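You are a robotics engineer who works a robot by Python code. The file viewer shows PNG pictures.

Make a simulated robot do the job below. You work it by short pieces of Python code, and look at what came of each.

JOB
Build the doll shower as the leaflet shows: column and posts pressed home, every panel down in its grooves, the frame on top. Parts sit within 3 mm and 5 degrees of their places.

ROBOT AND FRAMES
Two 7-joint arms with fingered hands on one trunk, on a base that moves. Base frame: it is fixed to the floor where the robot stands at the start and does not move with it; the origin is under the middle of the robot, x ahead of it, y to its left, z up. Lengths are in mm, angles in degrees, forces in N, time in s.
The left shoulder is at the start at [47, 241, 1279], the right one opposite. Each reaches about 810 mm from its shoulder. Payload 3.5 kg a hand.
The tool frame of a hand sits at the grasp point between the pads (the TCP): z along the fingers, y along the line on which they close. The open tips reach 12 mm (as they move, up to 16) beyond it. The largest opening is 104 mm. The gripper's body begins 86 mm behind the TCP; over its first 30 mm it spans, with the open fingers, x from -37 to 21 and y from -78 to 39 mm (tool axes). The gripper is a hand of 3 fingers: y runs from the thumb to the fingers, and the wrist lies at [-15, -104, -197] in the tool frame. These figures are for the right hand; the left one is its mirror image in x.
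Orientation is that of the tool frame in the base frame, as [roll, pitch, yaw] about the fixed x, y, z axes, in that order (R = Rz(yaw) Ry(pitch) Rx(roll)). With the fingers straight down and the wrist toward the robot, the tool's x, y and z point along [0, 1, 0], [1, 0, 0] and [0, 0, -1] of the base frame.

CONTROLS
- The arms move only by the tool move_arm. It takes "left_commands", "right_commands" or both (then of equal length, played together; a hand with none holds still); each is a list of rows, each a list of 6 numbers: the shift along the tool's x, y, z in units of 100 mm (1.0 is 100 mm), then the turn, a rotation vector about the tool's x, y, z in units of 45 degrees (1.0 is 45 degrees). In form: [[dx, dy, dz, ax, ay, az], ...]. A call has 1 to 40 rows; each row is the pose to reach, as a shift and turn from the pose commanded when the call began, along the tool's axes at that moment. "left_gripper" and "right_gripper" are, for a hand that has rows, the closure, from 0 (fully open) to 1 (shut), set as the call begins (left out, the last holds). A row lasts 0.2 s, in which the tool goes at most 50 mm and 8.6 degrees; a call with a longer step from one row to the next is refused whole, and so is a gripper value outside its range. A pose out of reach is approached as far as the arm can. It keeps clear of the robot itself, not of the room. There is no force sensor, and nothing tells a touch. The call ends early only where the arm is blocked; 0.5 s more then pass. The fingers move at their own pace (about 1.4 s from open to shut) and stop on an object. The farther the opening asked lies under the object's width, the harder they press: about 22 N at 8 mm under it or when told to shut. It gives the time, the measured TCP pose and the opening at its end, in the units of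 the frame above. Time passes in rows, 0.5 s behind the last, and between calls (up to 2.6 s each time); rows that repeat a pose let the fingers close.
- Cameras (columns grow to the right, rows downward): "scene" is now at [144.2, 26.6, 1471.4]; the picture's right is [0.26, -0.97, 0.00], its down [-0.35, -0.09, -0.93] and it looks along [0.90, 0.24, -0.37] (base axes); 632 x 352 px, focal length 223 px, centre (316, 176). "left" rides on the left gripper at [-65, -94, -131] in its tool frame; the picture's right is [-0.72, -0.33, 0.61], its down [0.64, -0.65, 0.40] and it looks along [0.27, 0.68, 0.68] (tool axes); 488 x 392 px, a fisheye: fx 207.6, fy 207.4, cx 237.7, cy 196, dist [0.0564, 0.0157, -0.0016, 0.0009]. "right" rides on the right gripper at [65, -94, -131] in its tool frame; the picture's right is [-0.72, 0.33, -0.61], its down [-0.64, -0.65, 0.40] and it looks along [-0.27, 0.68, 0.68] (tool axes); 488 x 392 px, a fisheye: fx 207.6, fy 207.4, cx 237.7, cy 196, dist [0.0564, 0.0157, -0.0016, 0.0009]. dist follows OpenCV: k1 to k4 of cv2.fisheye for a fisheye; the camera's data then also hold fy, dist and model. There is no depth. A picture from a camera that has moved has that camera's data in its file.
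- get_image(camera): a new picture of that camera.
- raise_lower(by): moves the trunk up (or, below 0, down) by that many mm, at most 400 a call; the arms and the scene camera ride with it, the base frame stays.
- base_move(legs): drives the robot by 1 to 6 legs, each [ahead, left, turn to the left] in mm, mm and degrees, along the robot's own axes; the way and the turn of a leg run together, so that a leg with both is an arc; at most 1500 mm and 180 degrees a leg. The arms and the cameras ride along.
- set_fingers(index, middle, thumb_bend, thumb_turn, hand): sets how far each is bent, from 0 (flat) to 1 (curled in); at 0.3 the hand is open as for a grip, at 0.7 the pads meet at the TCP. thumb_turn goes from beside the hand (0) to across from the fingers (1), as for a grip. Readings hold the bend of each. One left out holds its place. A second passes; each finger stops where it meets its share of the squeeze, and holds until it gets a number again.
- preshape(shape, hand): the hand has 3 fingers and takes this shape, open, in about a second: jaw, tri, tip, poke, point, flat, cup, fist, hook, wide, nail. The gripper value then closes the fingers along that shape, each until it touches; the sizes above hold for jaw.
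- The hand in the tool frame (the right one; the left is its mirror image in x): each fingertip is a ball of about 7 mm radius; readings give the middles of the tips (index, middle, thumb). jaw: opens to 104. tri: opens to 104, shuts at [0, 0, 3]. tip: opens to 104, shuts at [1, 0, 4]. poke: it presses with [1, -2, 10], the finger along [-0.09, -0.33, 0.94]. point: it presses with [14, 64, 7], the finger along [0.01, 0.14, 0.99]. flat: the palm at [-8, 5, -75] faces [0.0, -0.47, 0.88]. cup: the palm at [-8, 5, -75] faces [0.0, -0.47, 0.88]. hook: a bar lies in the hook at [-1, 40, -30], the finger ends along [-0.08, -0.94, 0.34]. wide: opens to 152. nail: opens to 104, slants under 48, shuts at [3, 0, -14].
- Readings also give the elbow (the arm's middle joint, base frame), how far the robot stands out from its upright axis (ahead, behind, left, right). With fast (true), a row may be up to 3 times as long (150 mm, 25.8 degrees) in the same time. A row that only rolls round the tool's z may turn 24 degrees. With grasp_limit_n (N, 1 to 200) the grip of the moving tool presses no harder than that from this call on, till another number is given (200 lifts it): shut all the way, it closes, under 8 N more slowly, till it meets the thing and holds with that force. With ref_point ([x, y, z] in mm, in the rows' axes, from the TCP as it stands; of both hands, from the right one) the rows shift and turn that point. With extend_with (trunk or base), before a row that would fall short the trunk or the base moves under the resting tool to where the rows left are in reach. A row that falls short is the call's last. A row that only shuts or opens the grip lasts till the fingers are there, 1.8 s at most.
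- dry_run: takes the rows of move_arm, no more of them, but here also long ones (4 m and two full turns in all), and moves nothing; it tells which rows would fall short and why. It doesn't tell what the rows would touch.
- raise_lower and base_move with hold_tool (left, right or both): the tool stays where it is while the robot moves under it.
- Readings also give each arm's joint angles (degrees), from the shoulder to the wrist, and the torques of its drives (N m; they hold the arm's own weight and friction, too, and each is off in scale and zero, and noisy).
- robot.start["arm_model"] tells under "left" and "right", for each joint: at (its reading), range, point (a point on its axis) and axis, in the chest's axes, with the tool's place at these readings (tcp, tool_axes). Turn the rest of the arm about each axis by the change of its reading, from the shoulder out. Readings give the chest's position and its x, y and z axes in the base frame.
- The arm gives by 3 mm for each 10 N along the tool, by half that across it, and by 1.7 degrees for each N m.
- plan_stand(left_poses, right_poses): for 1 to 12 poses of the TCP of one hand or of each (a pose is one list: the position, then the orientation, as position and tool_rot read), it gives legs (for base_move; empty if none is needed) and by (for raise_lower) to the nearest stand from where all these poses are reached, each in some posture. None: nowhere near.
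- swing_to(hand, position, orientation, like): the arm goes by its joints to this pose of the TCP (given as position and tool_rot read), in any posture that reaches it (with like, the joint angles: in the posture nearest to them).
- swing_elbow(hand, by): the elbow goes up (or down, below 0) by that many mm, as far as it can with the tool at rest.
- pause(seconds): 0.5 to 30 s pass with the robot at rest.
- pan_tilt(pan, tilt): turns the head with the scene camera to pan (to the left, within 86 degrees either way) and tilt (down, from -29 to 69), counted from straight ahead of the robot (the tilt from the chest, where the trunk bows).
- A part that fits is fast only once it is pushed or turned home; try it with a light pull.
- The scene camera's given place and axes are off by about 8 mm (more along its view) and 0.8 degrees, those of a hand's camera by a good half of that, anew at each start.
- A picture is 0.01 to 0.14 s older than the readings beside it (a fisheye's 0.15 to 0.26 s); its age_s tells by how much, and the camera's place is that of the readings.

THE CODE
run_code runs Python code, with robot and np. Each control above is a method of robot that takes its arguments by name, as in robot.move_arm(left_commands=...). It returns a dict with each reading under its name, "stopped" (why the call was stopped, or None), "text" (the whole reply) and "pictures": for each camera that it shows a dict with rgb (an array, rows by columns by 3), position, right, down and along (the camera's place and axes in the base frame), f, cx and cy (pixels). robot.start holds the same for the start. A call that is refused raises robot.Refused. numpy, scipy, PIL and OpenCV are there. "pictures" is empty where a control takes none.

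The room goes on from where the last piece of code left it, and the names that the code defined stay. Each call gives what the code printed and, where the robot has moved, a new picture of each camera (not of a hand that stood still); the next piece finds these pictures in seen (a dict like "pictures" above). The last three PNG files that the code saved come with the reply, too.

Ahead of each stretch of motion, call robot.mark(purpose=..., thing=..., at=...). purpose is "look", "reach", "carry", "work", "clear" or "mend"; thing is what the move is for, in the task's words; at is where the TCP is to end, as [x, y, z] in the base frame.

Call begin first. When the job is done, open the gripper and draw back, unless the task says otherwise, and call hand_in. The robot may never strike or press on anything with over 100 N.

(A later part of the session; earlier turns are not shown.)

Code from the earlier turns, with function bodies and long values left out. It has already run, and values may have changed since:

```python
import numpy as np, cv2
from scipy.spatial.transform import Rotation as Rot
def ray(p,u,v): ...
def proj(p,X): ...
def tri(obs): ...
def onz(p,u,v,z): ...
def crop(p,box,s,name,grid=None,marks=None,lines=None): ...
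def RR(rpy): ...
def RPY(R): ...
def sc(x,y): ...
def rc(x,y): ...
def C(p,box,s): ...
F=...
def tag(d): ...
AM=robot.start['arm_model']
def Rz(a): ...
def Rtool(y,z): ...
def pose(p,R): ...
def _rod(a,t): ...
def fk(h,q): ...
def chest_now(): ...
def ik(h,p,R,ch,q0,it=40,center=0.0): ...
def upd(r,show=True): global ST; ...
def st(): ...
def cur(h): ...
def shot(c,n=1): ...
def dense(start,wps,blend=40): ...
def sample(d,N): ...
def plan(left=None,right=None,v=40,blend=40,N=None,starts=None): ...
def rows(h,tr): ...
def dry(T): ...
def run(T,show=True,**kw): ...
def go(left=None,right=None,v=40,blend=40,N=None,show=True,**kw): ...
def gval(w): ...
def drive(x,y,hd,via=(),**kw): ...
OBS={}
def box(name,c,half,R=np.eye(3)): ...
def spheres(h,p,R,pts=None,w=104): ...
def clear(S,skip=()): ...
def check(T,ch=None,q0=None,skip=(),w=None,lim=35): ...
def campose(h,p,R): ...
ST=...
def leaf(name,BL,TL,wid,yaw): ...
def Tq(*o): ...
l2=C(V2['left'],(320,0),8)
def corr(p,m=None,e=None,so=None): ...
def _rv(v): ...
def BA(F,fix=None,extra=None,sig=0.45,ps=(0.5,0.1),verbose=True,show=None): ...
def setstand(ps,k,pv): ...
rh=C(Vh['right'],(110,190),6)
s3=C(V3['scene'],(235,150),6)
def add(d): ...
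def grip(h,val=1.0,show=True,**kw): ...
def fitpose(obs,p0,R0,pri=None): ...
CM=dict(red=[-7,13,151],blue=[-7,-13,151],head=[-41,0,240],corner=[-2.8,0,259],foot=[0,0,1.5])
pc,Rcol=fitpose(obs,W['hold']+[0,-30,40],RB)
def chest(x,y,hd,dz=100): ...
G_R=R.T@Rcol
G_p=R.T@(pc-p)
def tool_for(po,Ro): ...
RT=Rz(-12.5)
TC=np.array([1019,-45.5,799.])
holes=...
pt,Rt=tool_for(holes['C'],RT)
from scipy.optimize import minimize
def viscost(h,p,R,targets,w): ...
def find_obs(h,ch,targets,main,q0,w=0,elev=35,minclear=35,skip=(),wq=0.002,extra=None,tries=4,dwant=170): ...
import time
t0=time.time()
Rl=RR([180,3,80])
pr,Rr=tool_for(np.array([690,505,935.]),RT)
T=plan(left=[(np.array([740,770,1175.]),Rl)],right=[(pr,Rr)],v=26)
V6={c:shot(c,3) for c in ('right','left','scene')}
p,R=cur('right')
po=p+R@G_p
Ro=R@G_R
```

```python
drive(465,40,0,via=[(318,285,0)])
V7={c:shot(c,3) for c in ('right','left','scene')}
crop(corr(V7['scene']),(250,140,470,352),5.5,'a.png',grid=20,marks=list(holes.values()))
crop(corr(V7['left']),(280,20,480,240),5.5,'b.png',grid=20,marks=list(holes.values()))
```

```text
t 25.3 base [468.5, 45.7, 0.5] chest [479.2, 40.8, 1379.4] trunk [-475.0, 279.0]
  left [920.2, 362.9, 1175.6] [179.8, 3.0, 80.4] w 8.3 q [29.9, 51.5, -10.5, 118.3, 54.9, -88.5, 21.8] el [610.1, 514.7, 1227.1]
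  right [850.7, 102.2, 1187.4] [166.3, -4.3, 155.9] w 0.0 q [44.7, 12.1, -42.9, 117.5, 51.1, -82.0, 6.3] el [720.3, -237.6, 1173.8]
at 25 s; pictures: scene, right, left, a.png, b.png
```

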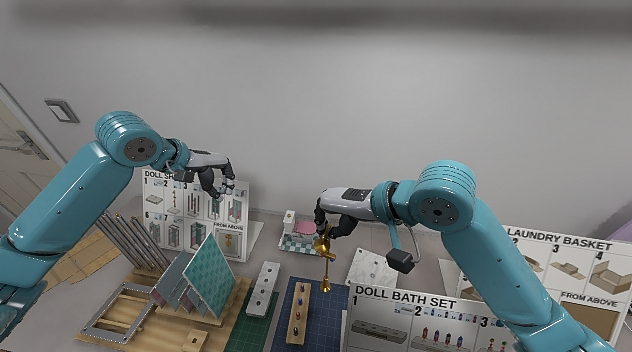

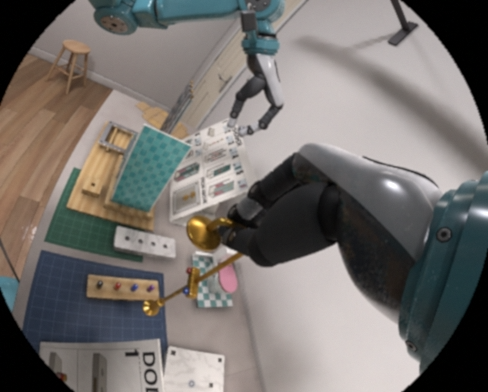

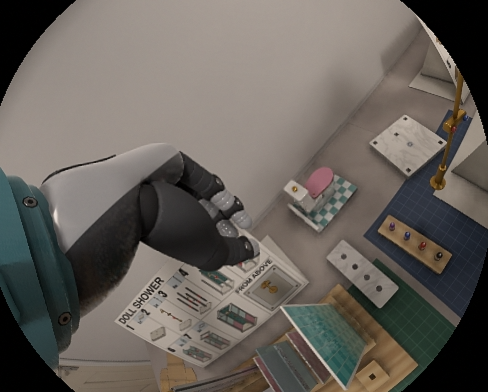

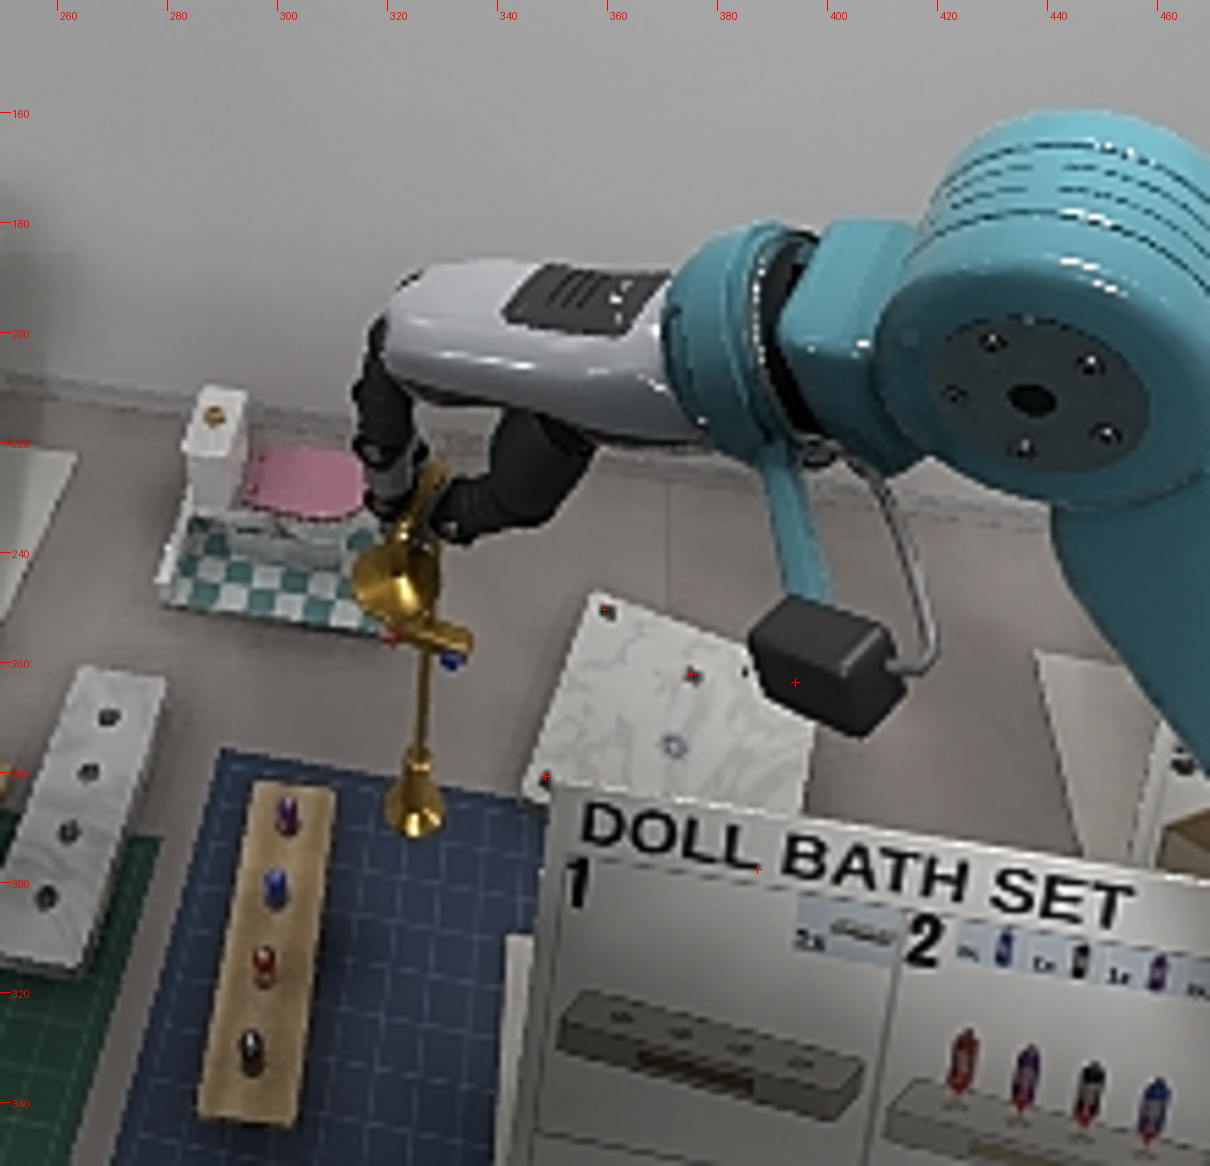

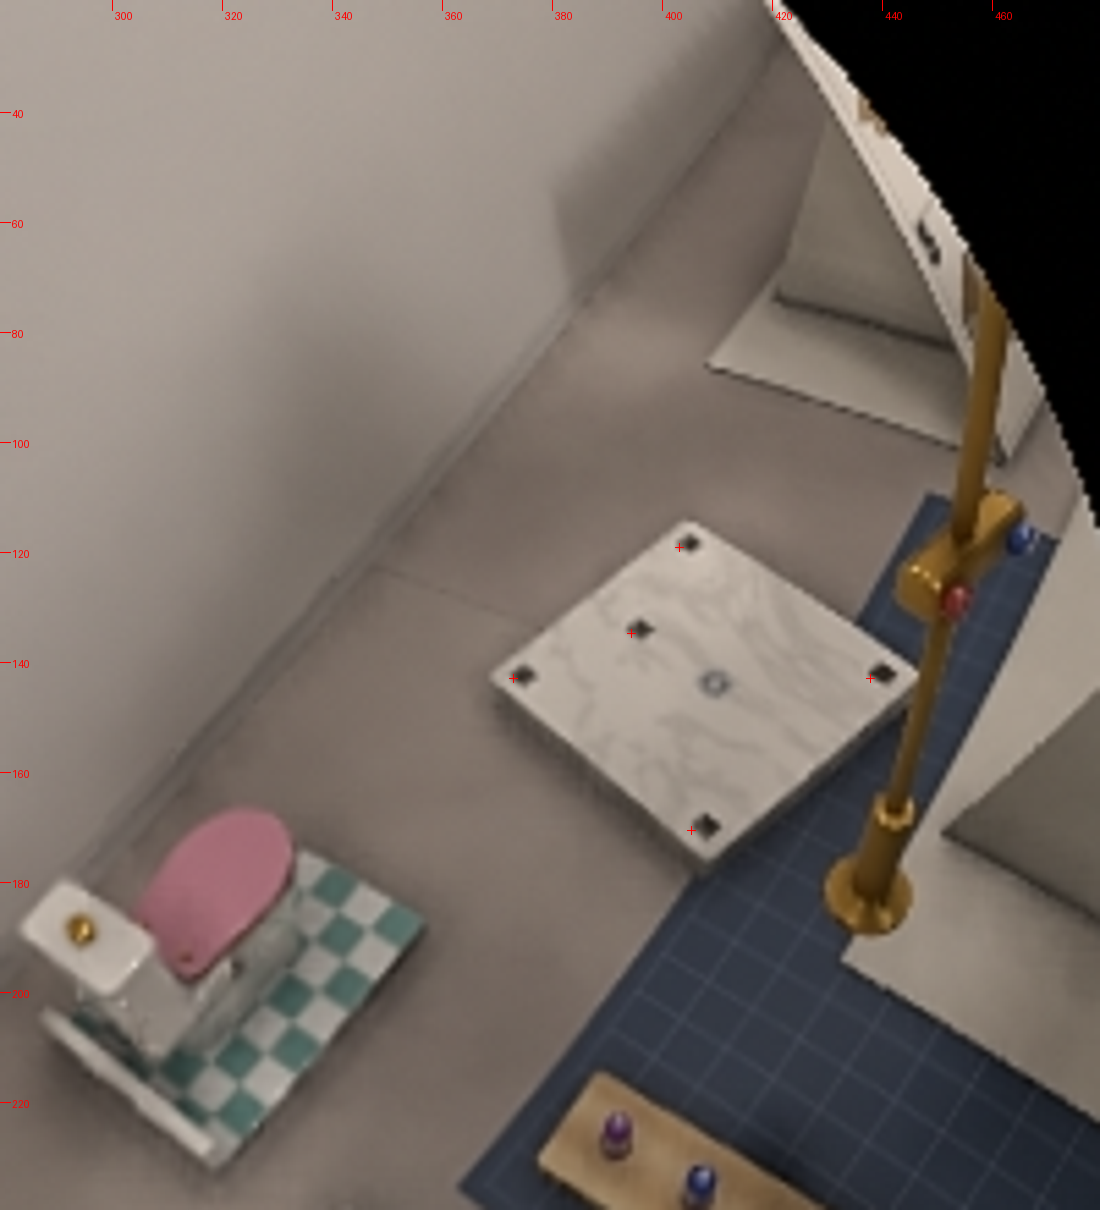

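```python
setstand(V6.values(),2,(284,451)); setstand(V7.values(),3,(466,42))
crop(corr(V7['right']),(60,215,260,392),6,'a.png',grid=20,marks=list(holes.values()))
crop(corr(V6['left']),(320,20,480,150),7,'b.png',grid=20,marks=list(holes.values()))
crop(corr(V7['left']),(270,200,470,392),6,'c.png',grid=20)
```

```text
at 25 s; pictures: a.png, b.png, c.png
```

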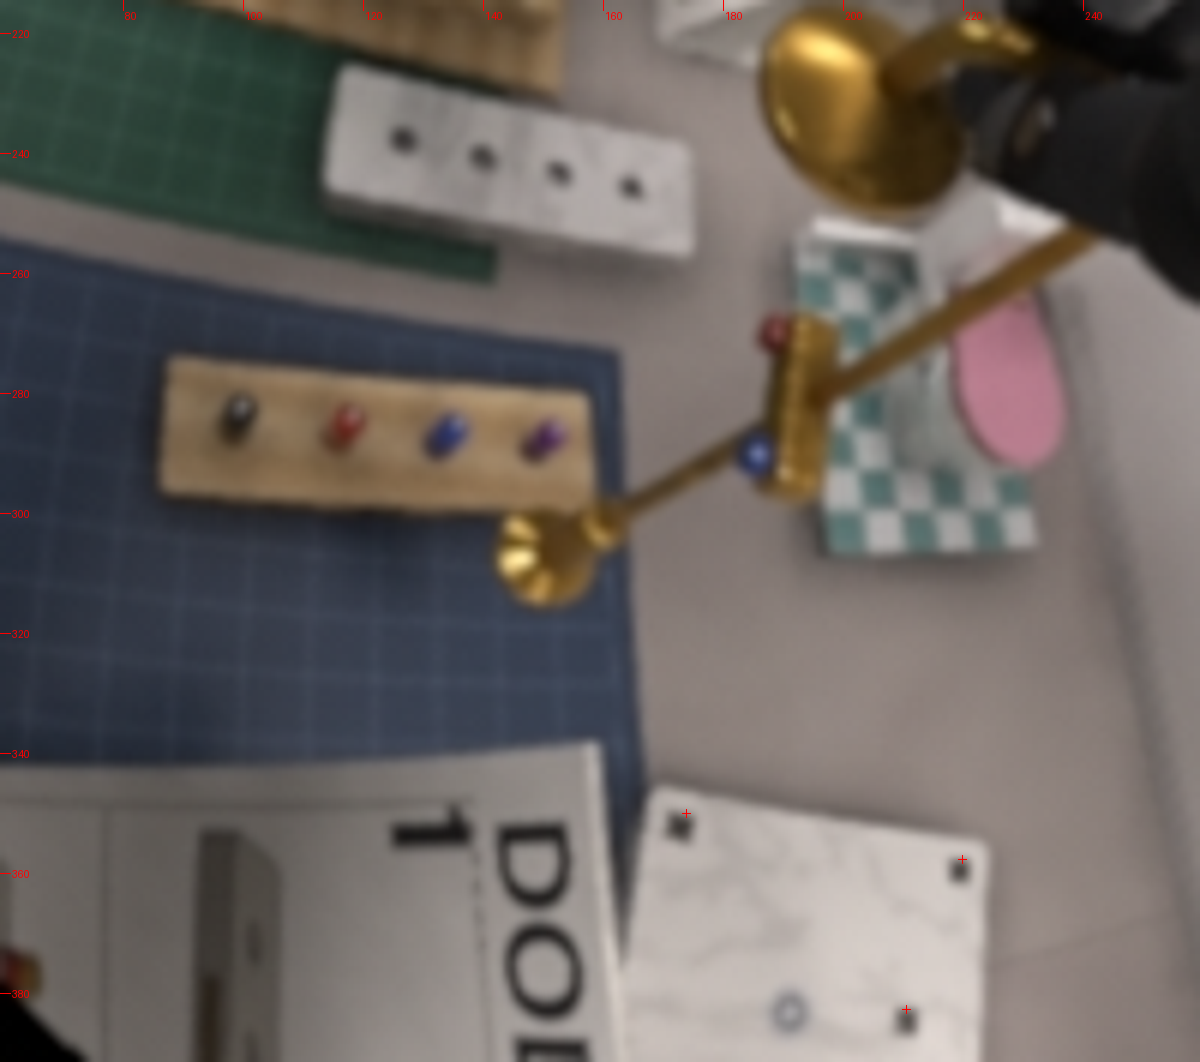

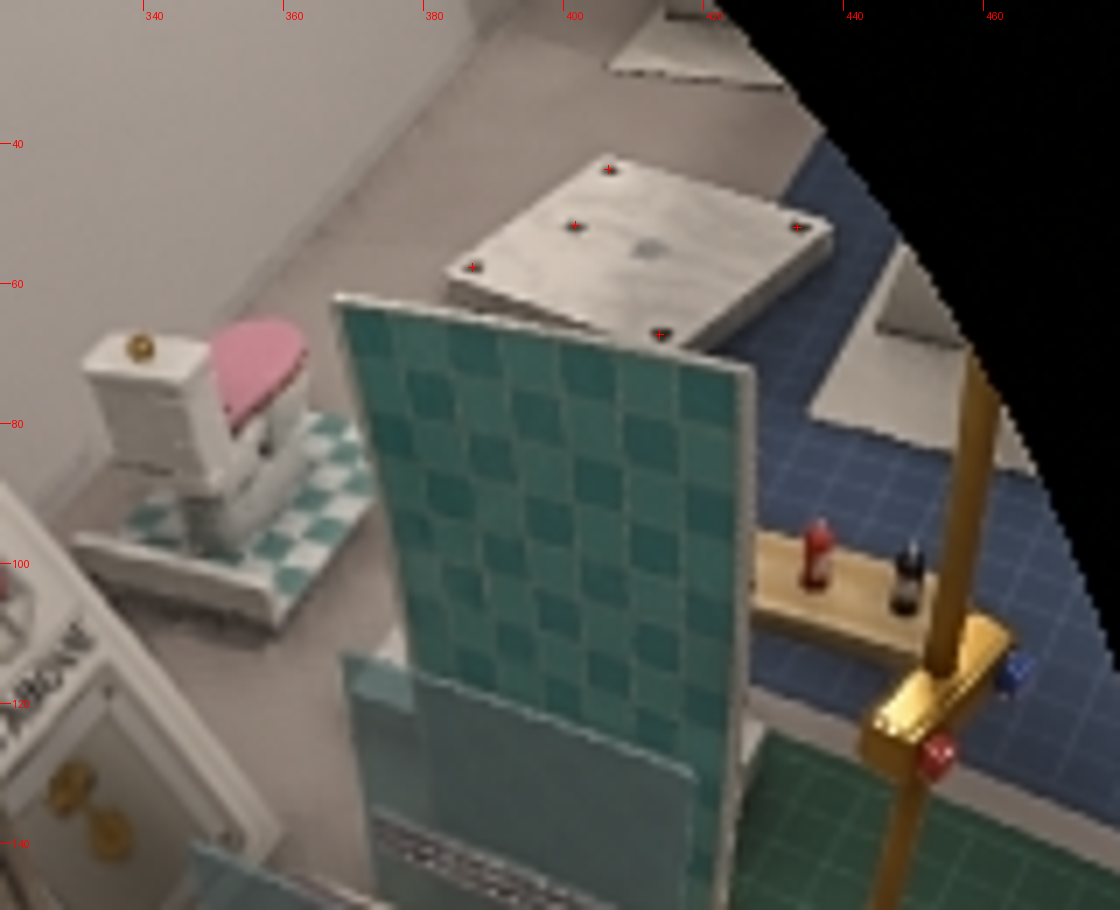

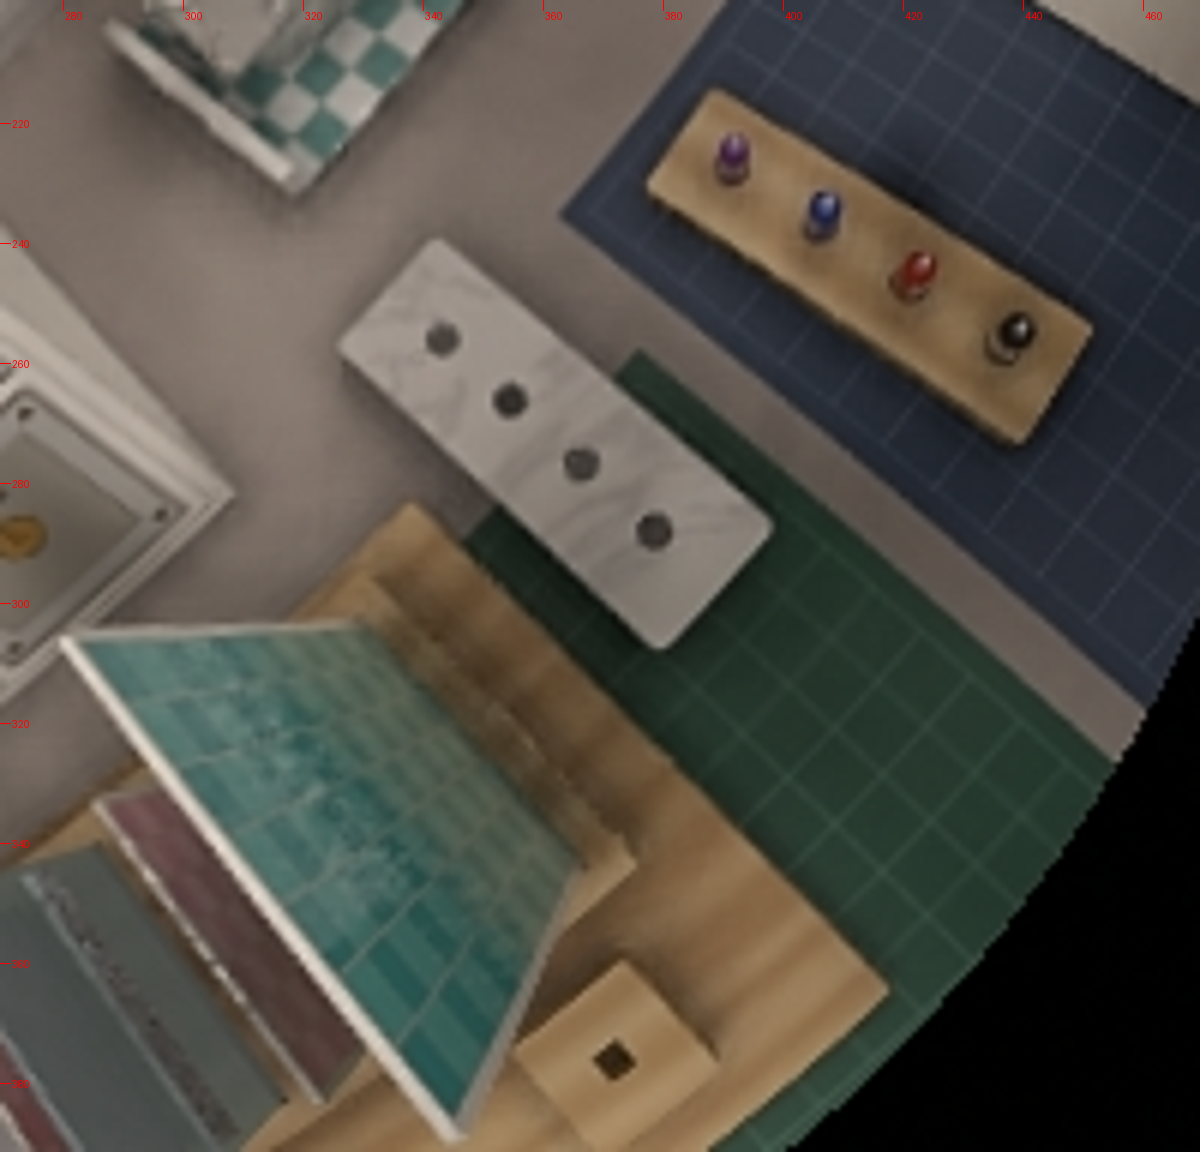

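```python
l7=C(V7['left'],(280,20),5.5); s7=C(V7['scene'],(250,140),5.5); r7=C(V7['right'],(60,215),6); l6=C(V6['left'],(320,20),7); l7c=C(V7['left'],(270,200),6)
add(dict(trayBL=[l7(523,676),s7(607,610),r7(960,870),l6(473,267)],trayFL=[l7(706,826),s7(545,780),r7(680,826),l6(661,334)],trayC=[l7(639,629),s7(693,676),r7(906,1020),l6(575,227)],drain=[l7(714,683),s7(674,746),r7(790,1012),l6(650,248)],
 trayBR=[l7(689,543),l6(610,170),l2(738,116)],trayFR=[l7(882,674),l6(800,228)],knob=[l7(80,929),s7(213,415),l6(141,347)],blueBL=[l7(458,1186),s7(221,748),r7(619,351)],bathFoot=[l7(842,960),l6(808,417)],bathTL=[s7(552,783),r7(598,742)],
 purple=[l7(618,1125),s7(288,810),r7(552,435)],toiletFR=[l7(426,925),r7(828,553)],sh1=[l7c(442,339),s7(109,717),r7(631,187),rh(515,1107)],sh4=[l7c(654,531),s7(46,897),r7(404,139),rh(288,1014),s3(940,747)],
 hold=[l7c(614,1060)],bFR=[l7c(889,991)],ttb=[l7c(66,640),l6(333,298)],ttf=[l7c(456,1137),l6(748,370)],g2tb=[l6(343,653)],g2tf=[l6(694,773)]))
W=BA(F,ps=(0.8,0.1),show=['tray','drain','knob','purple','toilet','sh','bath','blueBL','hold'])
print(onz(corr(V7['left']),*l7(245,808)[1:],865), onz(corr(V7['left']),*l7(285,840)[1:],865),onz(corr(V7['left']),*l7(945,832)[1:],783),onz(corr(V7['left']),*l7(375,567)[1:],780))
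```

```text
scene [-1.54, 0.13, 4.29, -0.62, 0.59, -0.1] [1.51, 1.65, 1.53, 0.12, 0.14, 0.11]
left [0.95, 1.16, 1.11, 0.16, 0.19, -0.31] [1.08, 1.15, 1.33, 0.13, 0.11, 0.11]
right [0.5, 1.28, 2.21, -0.44, 0.39, -0.46] [0.8, 0.79, 1.16, 0.11, 0.1, 0.11]
stands {0: [-0.55, 0.07, 0.1, 0.01], 1: [0.35, 0.25, -0.11, 0.0], 2: [-0.0, -0.0, 0.0, -0.0], 3: [0.78, 1.52, -0.05, 0.03]}
pic err rms [0.35, 0.46, 0.25, 0.05, 0.05, 0.04]
col [708.4 425.4 811.5] [1.3 1.2 2.3] [0.6, 1.0, 0.4, 0.5, 0.8, 0.5, 0.5, 1.6, 0.4, 0.8, 0.4]
p2bf [765.7 482.7 811.5] [1.4 1.2 2.1] [0.4, 1.9, 0.2, 1.3, 0.5, 1.0, 0.1]
ttf [ 769.6  402.4 1065.4] [0.9 0.9 1.4] [1.7, 0.3, 0.9, 0.5, 0.6, 0.4, 0.2, 0.4, 0.6, 0.1, 0.4]
knob [1101.   275.3  923. ] [1.9 1.5 2. ] [0.2, 0.4, 0.4, 0.3, 0.2, 0.1, 0.3, 0.4, 0.2, 0.1, 0.2]
trayFL [967.5  28.8 800.8] [1.8 1.6 2.4] [0.2, 0.2, 0.1, 0.5, 0.2, 0.3]
trayBL [1094.5    0.7  798.6] [2.3 1.9 2.6] [0.5, 0.2, 0.1, 0.2, 0.3, 0.1, 0.3]
bathBL [696.9  27.4 781.9] [2.2 1.5 2.8] [0.6, 0.2, 0.5, 0.2]
bathTL [ 843.9   38.8 1044.6] [1.5 1.3 1.8] [0.2, 0.6, 0.9, 0.6, 0.5]
bathFoot [883.9  41.3 783.4] [1.8 1.8 2.6] [0.0, 0.3, 0.2, 0.5]
trayC [1058.2  -57.1  799.3] [2.3 2.  2.7] [0.1, 0.1, 0.1, 0.1, 0.0, 0.1]
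drain [1007.3  -45.8  800.6] [2.1 1.8 2.6] [0.3, 0.2, 0.1, 0.1, 0.2, 0.2]
hold [708.9 425.3 810.5] [1.1 1.1 2.5] [0.2, 0.1, 0.1, 0.1]
trayBR [1066.3 -125.1  798.9] [3.3 4.6 4.2] [0.1, 0.1, 0.0]
trayFR [940.7 -97.7 798.6] [2.5 4.9 5. ] [0.0, 0.1]
blueBL [952.9 232.3 781.5] [1.9 1.5 3.5] [0.2, 0.3, 0.4]
purple [910.3 175.9 816.9] [1.6 1.4 3. ] [0.2, 0.2, 0.1]
toiletFR [1048.6  145.1  790.6] [2.5 1.7 3.7] [0.2, 0.2]
sh1 [946.1 303.4 804.6] [1.8 1.4 3. ] [0.2, 0.3, 0.2, 0.1]
sh4 [838.2 297.7 805.5] [1.3 1.2 2.6] [0.0, 0.2, 0.1, 0.2, 0.1]
[1121.8  169.7  865. ] [1093.5  172.1  865. ] [876.1 -48.1 783. ] [1228.7  -40.6  780. ]
at 25 s; pictures: none, as the robot has not moved
```

```python
TC=np.array([1017.2,-48.3,799.5]); RT=Rz(-12.55); xp,yp=RT[:,0],RT[:,1]
def sethole():
    global holes
    holes=dict(FL=TC+RT@[-64.5,64.5,0],BL=TC+RT@[64.5,64.5,0],BR=TC+RT@[64.5,-64.5,0],FR=TC+RT@[-64.5,-64.5,0],C=TC+RT@[42,0,0])
sethole()
box('tray',TC-[0,0,10],[76,76,10],RT); box('cabin',TC+[0,0,150],[74,74,160],RT)
box('toiletbase',[1100,218,788],[54,75,8],Rz(3)); box('toilet',[1102,215,830],[32,52,38],Rz(3)); box('tank',[1101,277,855],[32,20,70],Rz(3)); box('bottles',[845,176,805],[95,28,25],Rz(2)); box('shelf',[892,300,793],[88,32,13],Rz(3))
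leaf('leafBath',[697,28,781],[844,39,1046],420,3.5); box('wall',[1275,0,1500],[50,2000,1500],Rz(3.6))
tg=list(holes.values())+[holes['C']+[0,0,50]]
q,o=find_obs('left',chest_now(),tg,holes['C'],[29,3,-32,51,11,-35,16],w=8,tries=2,minclear=45,elev=37)
print(np.round(q),round(o[0]),o[1],RPY(o[2]),'cam',o[3],round(o[4]),round(o[5]),o[6],o[7])
OL=(o[1],o[2])
T=plan(left=[(np.array([965,215,1000.]),OL[1])],right=[tool_for(np.array([985,60,920.]),RT),tool_for(holes['C']+[0,0,65],RT)],v=32,blend=120); e=check(T,skip=('cabin',),lim=60); dry(T)
T2=plan(left=[OL],right=[tool_for(holes['C']+[0,0,32],RT)],v=25,starts={h:T[h][-1] for h in T}); check(T2,q0=e,skip=('cabin',),lim=60)
```

```text
[ 31.  -2. -31.  50.  12. -40.  12.] 54 [995.1  95.3 838.1] [-178.7    5.5   74.9] cam [893.7  68.8 976.7] 41 273 {'table': (44, 'finger'), 'tray': (54, 'finger'), 'cabin': (44, 'finger')} [ 664.7  258.5 1128.1]
left rows 11 ikerr 0.0 limit margin (26, 4) q [28.0, 28.0, -33.0, 99.0, 31.0, -70.0, 20.0] elbow [ 638.8  410.5 1144.7] {'teal': (55, 'forearm', 10)}
right rows 11 ikerr 0.0 limit margin (28, 4) q [53.0, 20.0, -31.0, 70.0, 74.0, -73.0, -41.0] elbow [ 742.7 -283.6 1215. ] {}
arm-arm 175
every row is in reach
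left fingertips at the last pose, as now bent (base frame): [[975.0, 206.0, 996.0], [979.0, 223.0, 995.0], [952.0, 219.0, 997.0]]
right fingertips at the last pose, as now bent (base frame): [[1033.0, -47.0, 1115.0], [1047.0, -54.0, 1114.0], [1036.0, -53.0, 1116.0]]
left rows 11 ikerr 0.0 limit margin (25, 2) q [34.0, 2.0, -42.0, 50.0, 16.0, -39.0, 20.0] elbow [ 674.7  274.4 1134.1] {'table': (44, 'finger', 10), 'leafBath': (53, 'cam', 7), 'toilet': (59, 'finger', 8), 'bottles': (53, 'thumb', 7), 'teal': (49, 'forearm', 2), 'tray': (54, 'finger', 10), 'toiletbase': (57, 'finger', 10)}
right rows 11 ikerr 0.0 limit margin (42, 2) q [50.0, 19.0, -31.0, 67.0, 74.0, -70.0, -45.0] elbow [ 736.5 -279.4 1204.3] {}
arm-arm 169
at 25 s; pictures: scene
```

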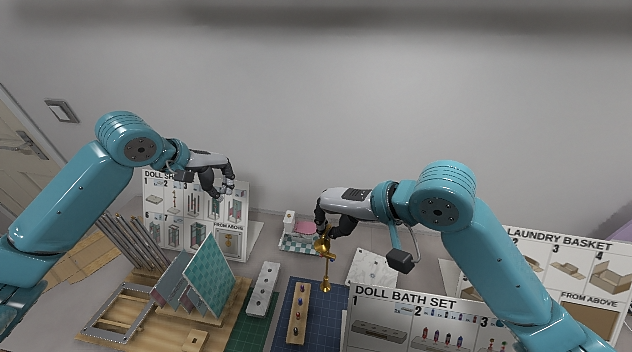

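```python
lib5=r'''
EST={}
def meas(h): return np.array(ST[h+'_position'],float),RR(ST[h+'_tool_rot'])
def cur(h): return (EST[h][0].copy(),EST[h][1].copy()) if h in EST else meas(h)
def upd(r,show=True,T=None,keep=False):
    global ST
    if 'left_position' in r: ST=r
    if r.get('pictures'): tag(r['pictures'])
    if r.get('stopped'): print('STOPPED:',r['stopped'])
    if T is None or r.get('stopped'):
        if not keep or r.get('stopped'):
            for h in ('left','right'): EST[h]=(*meas(h),1.2)
    else:
        for h,tr in T.items():
            p0,R0=cur(h); P=EST[h][2] if h in EST else 1.2; p,R=tr[-1]; d=np.linalg.norm(p-p0); pm,Rm=meas(h)
            if show: print('   ',h,'meas-cmd',pm-p,np.round(np.degrees(Rot.from_matrix(Rm@R.T).as_rotvec()),2).tolist())
            if d<0.3 or keep: EST[h]=(p,R,P); continue
            P+=(0.003*d)**2+0.02; k=P/(P+1.0); EST[h]=(p+k*(pm-p),_rv(.5*k*Rot.from_matrix(Rm@R.T).as_rotvec())@R,P*(1-k))
    if show: st()
    return r
def run(T,show=True,keep=False,**kw):
    r=robot.move_arm(**{h+'_commands':rows(h,tr) for h,tr in T.items()},**kw); return upd(r,show,T,keep)
def go(left=None,right=None,v=40,blend=40,N=None,show=True,keep=False,**kw): return run(plan(left,right,v,blend,N),show,keep,**kw)
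def grip(h,val=1.0,show=True,**kw):
    return run({h:[cur(h)]},show,True,**{h+'_gripper':val},**kw)
CURSTAND=3
def shot(c,n=3):
    ps=[robot.get_image(camera=c)['pictures'][c] for i in range(n)]; p=dict(ps[-1]); p['cam']=c
    if n>1:
        A=np.array([q['rgb'] for q in ps],float); m=A.mean((1,2),keepdims=True); A=A/m*m.mean(0,keepdims=True); p['rgb']=np.clip(A.mean(0),0,255).round().astype(np.uint8)
    p['tools']={h:meas(h) for h in ('left','right')}; p['cmd']={h:cur(h) for h in ('left','right')}; p['tips']={h:np.array(ST[h+'_fingertips']) for h in ('left','right')}
    p['stand']=CURSTAND; p['pivot']=[*ST['robot x, y, heading'][:2],0]
    return p
def shots(cs=('left','right','scene'),n=3): return {c:shot(c,n) for c in cs}
def drive(x,y,hd,via=(),**kw):
    global CURSTAND
    bx,by,bh=ST['robot x, y, heading']; legs=[]
    for (a,b,c) in list(via)+[(x,y,hd)]:
        d=Rz(-bh)@np.array([a-bx,b-by,0]); legs.append([float(d[0]),float(d[1]),float(c-bh)]); bx,by,bh=a,b,c
    CURSTAND+=1
    return upd(robot.base_move(legs=legs,**kw))
'''
open('lib5.py','w').write(lib5); exec(lib5)
robot.mark(purpose="carry",thing="column",at=T['right'][-1][0].tolist())
run(T)
V8=shots()
crop(corr(V8['left']),(300,60,480,240),6.5,'a.png',grid=20,marks=list(holes.values()))
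crop(corr(V8['right']),(110,200,270,360),7,'b.png',grid=20,marks=list(holes.values()))
```

```text
left meas-cmd [ 1.1 -0.6  0.1] [0.17, -0.13, 0.16]
    right meas-cmd [ 0.7 -1.1 -1.2] [0.26, 0.01, -0.11]
t 27.9 base [468.7, 45.4, 0.5] chest [479.0, 41.1, 1379.4] trunk [-475.0, 279.0]
  left [966.1, 214.4, 1000.1] [-178.8, 5.3, 75.1] w 8.3 q [28.3, 27.6, -32.9, 98.2, 30.6, -69.7, 20.7] el [640.5, 409.7, 1143.0]
  right [1038.2, -53.8, 1116.2] [166.2, -4.5, 155.0] w 0.0 q [52.4, 19.6, -31.1, 69.8, 74.3, -72.3, -41.0] el [740.1, -283.2, 1215.5]
at 28 s; pictures: scene, right, left, a.png, b.png
```

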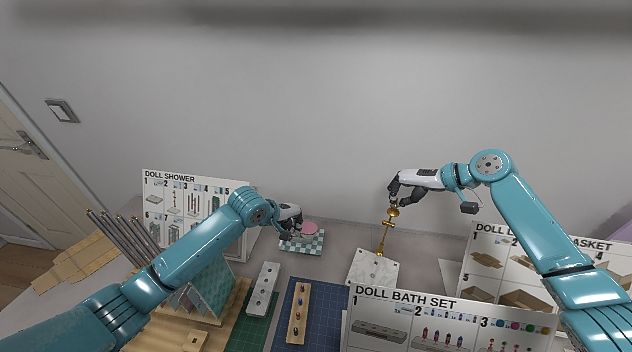

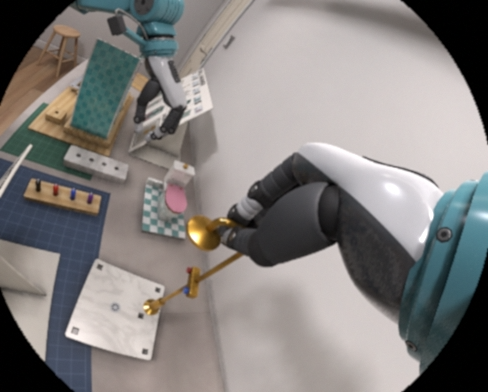

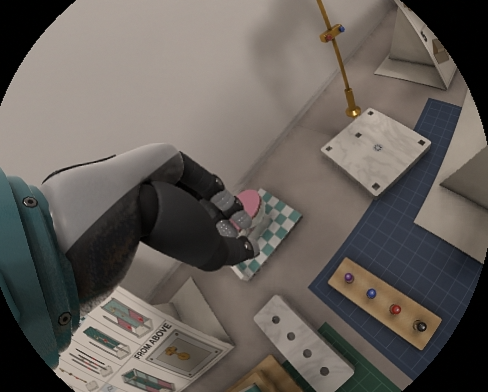

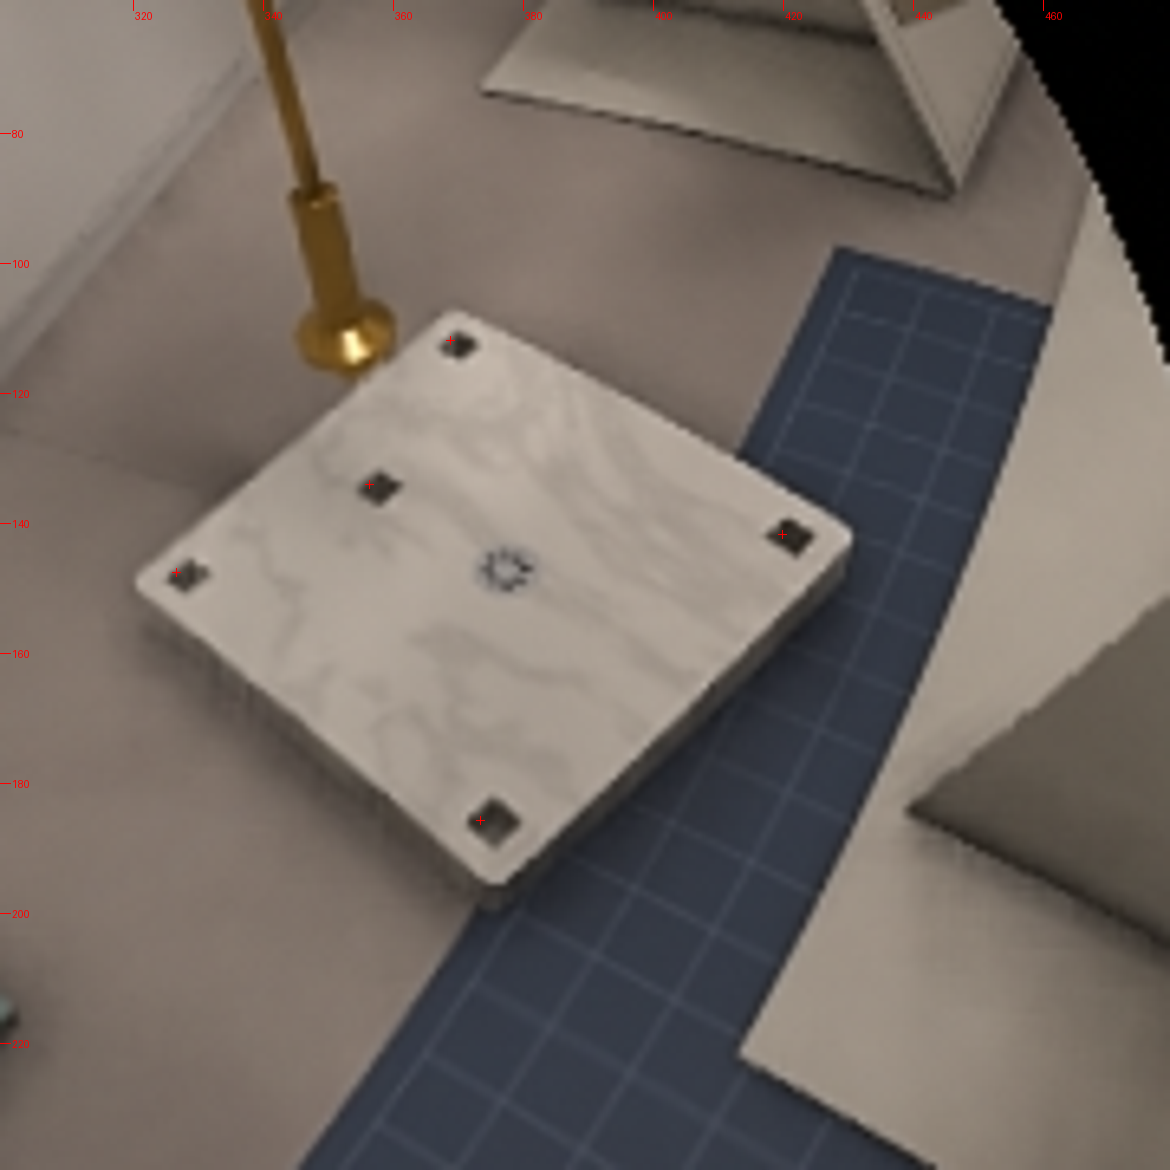

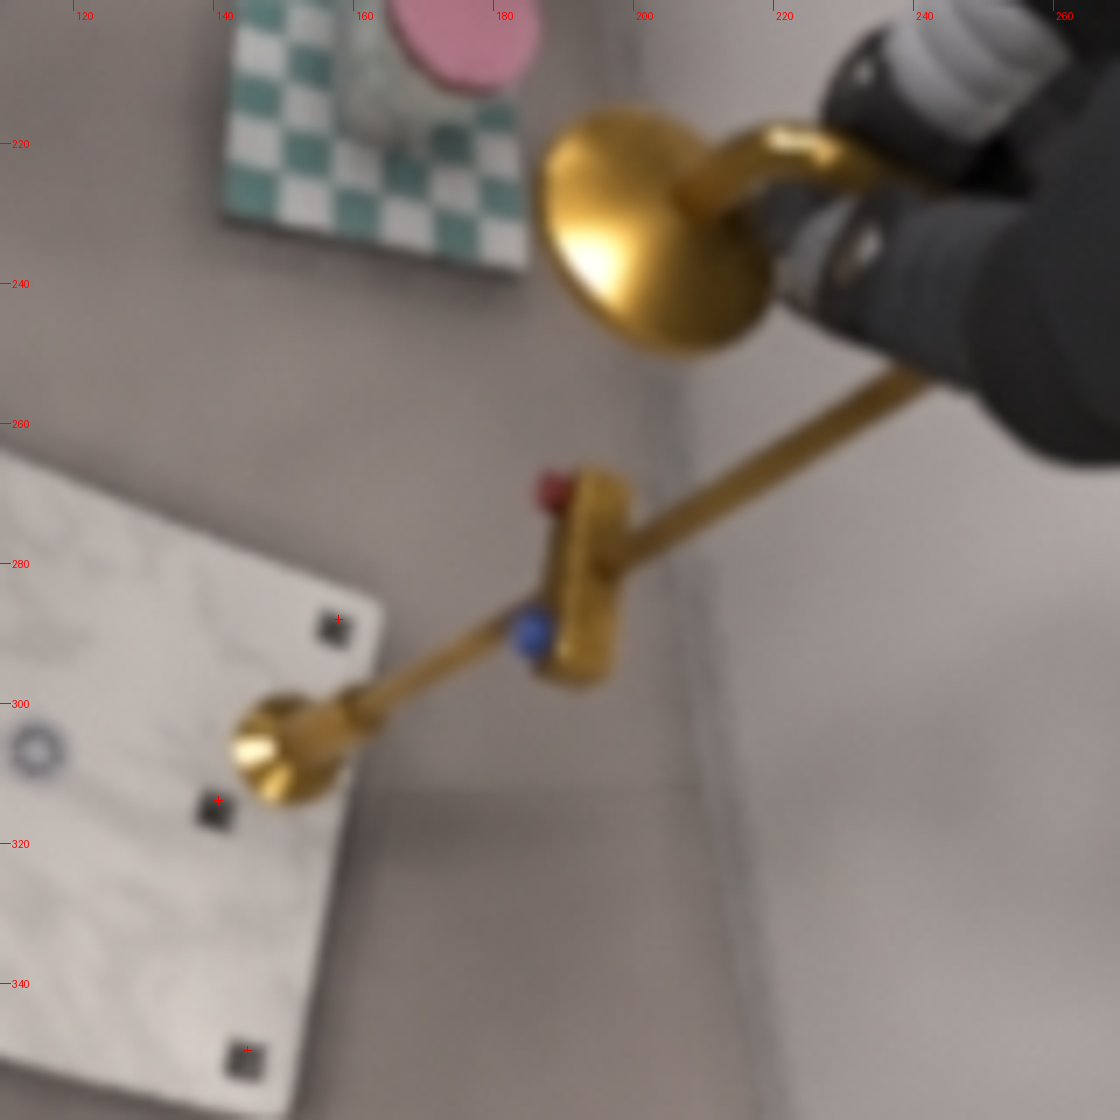

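```python
T2=plan(left=[OL],right=[tool_for(holes['C']+[1,-1,33],RT)],v=25); check(T2,skip=('cabin',),lim=45)
run(T2)
V9=shots()
crop(corr(V9['left']),(270,60,450,240),6.5,'a.png',grid=20,marks=list(holes.values()))
crop(corr(V9['right']),(60,230,220,380),7,'b.png',grid=20,marks=list(holes.values()))
```

```text
left rows 11 ikerr 0.0 limit margin (25, 2) q [34.0, 2.0, -42.0, 50.0, 16.0, -39.0, 20.0] elbow [ 674.8  274.5 1134.2] {'table': (44, 'finger', 10)}
right rows 11 ikerr 0.0 limit margin (42, 2) q [50.0, 19.0, -31.0, 67.0, 74.0, -70.0, -45.0] elbow [ 737.1 -279.5 1205.7] {}
arm-arm 171
    left meas-cmd [-1.1  0.4  0.2] [0.09, -0.01, 0.05]
    right meas-cmd [-0.7  1.4  1. ] [0.17, 0.05, -0.1]
t 30.5 base [468.8, 45.4, 0.5] chest [479.1, 41.1, 1379.4] trunk [-475.0, 279.0]
  left [994.0, 95.7, 838.3] [-178.7, 5.4, 75.0] w 8.3 q [33.5, 1.5, -41.4, 49.4, 15.6, -39.0, 20.1] el [673.1, 274.1, 1135.6]
  right [1037.8, -52.3, 1086.4] [166.3, -4.5, 155.0] w 0.0 q [50.1, 18.8, -31.3, 67.3, 74.1, -69.7, -44.6] el [738.2, -276.9, 1205.6]
at 30 s; pictures: scene, right, left, a.png, b.png
```

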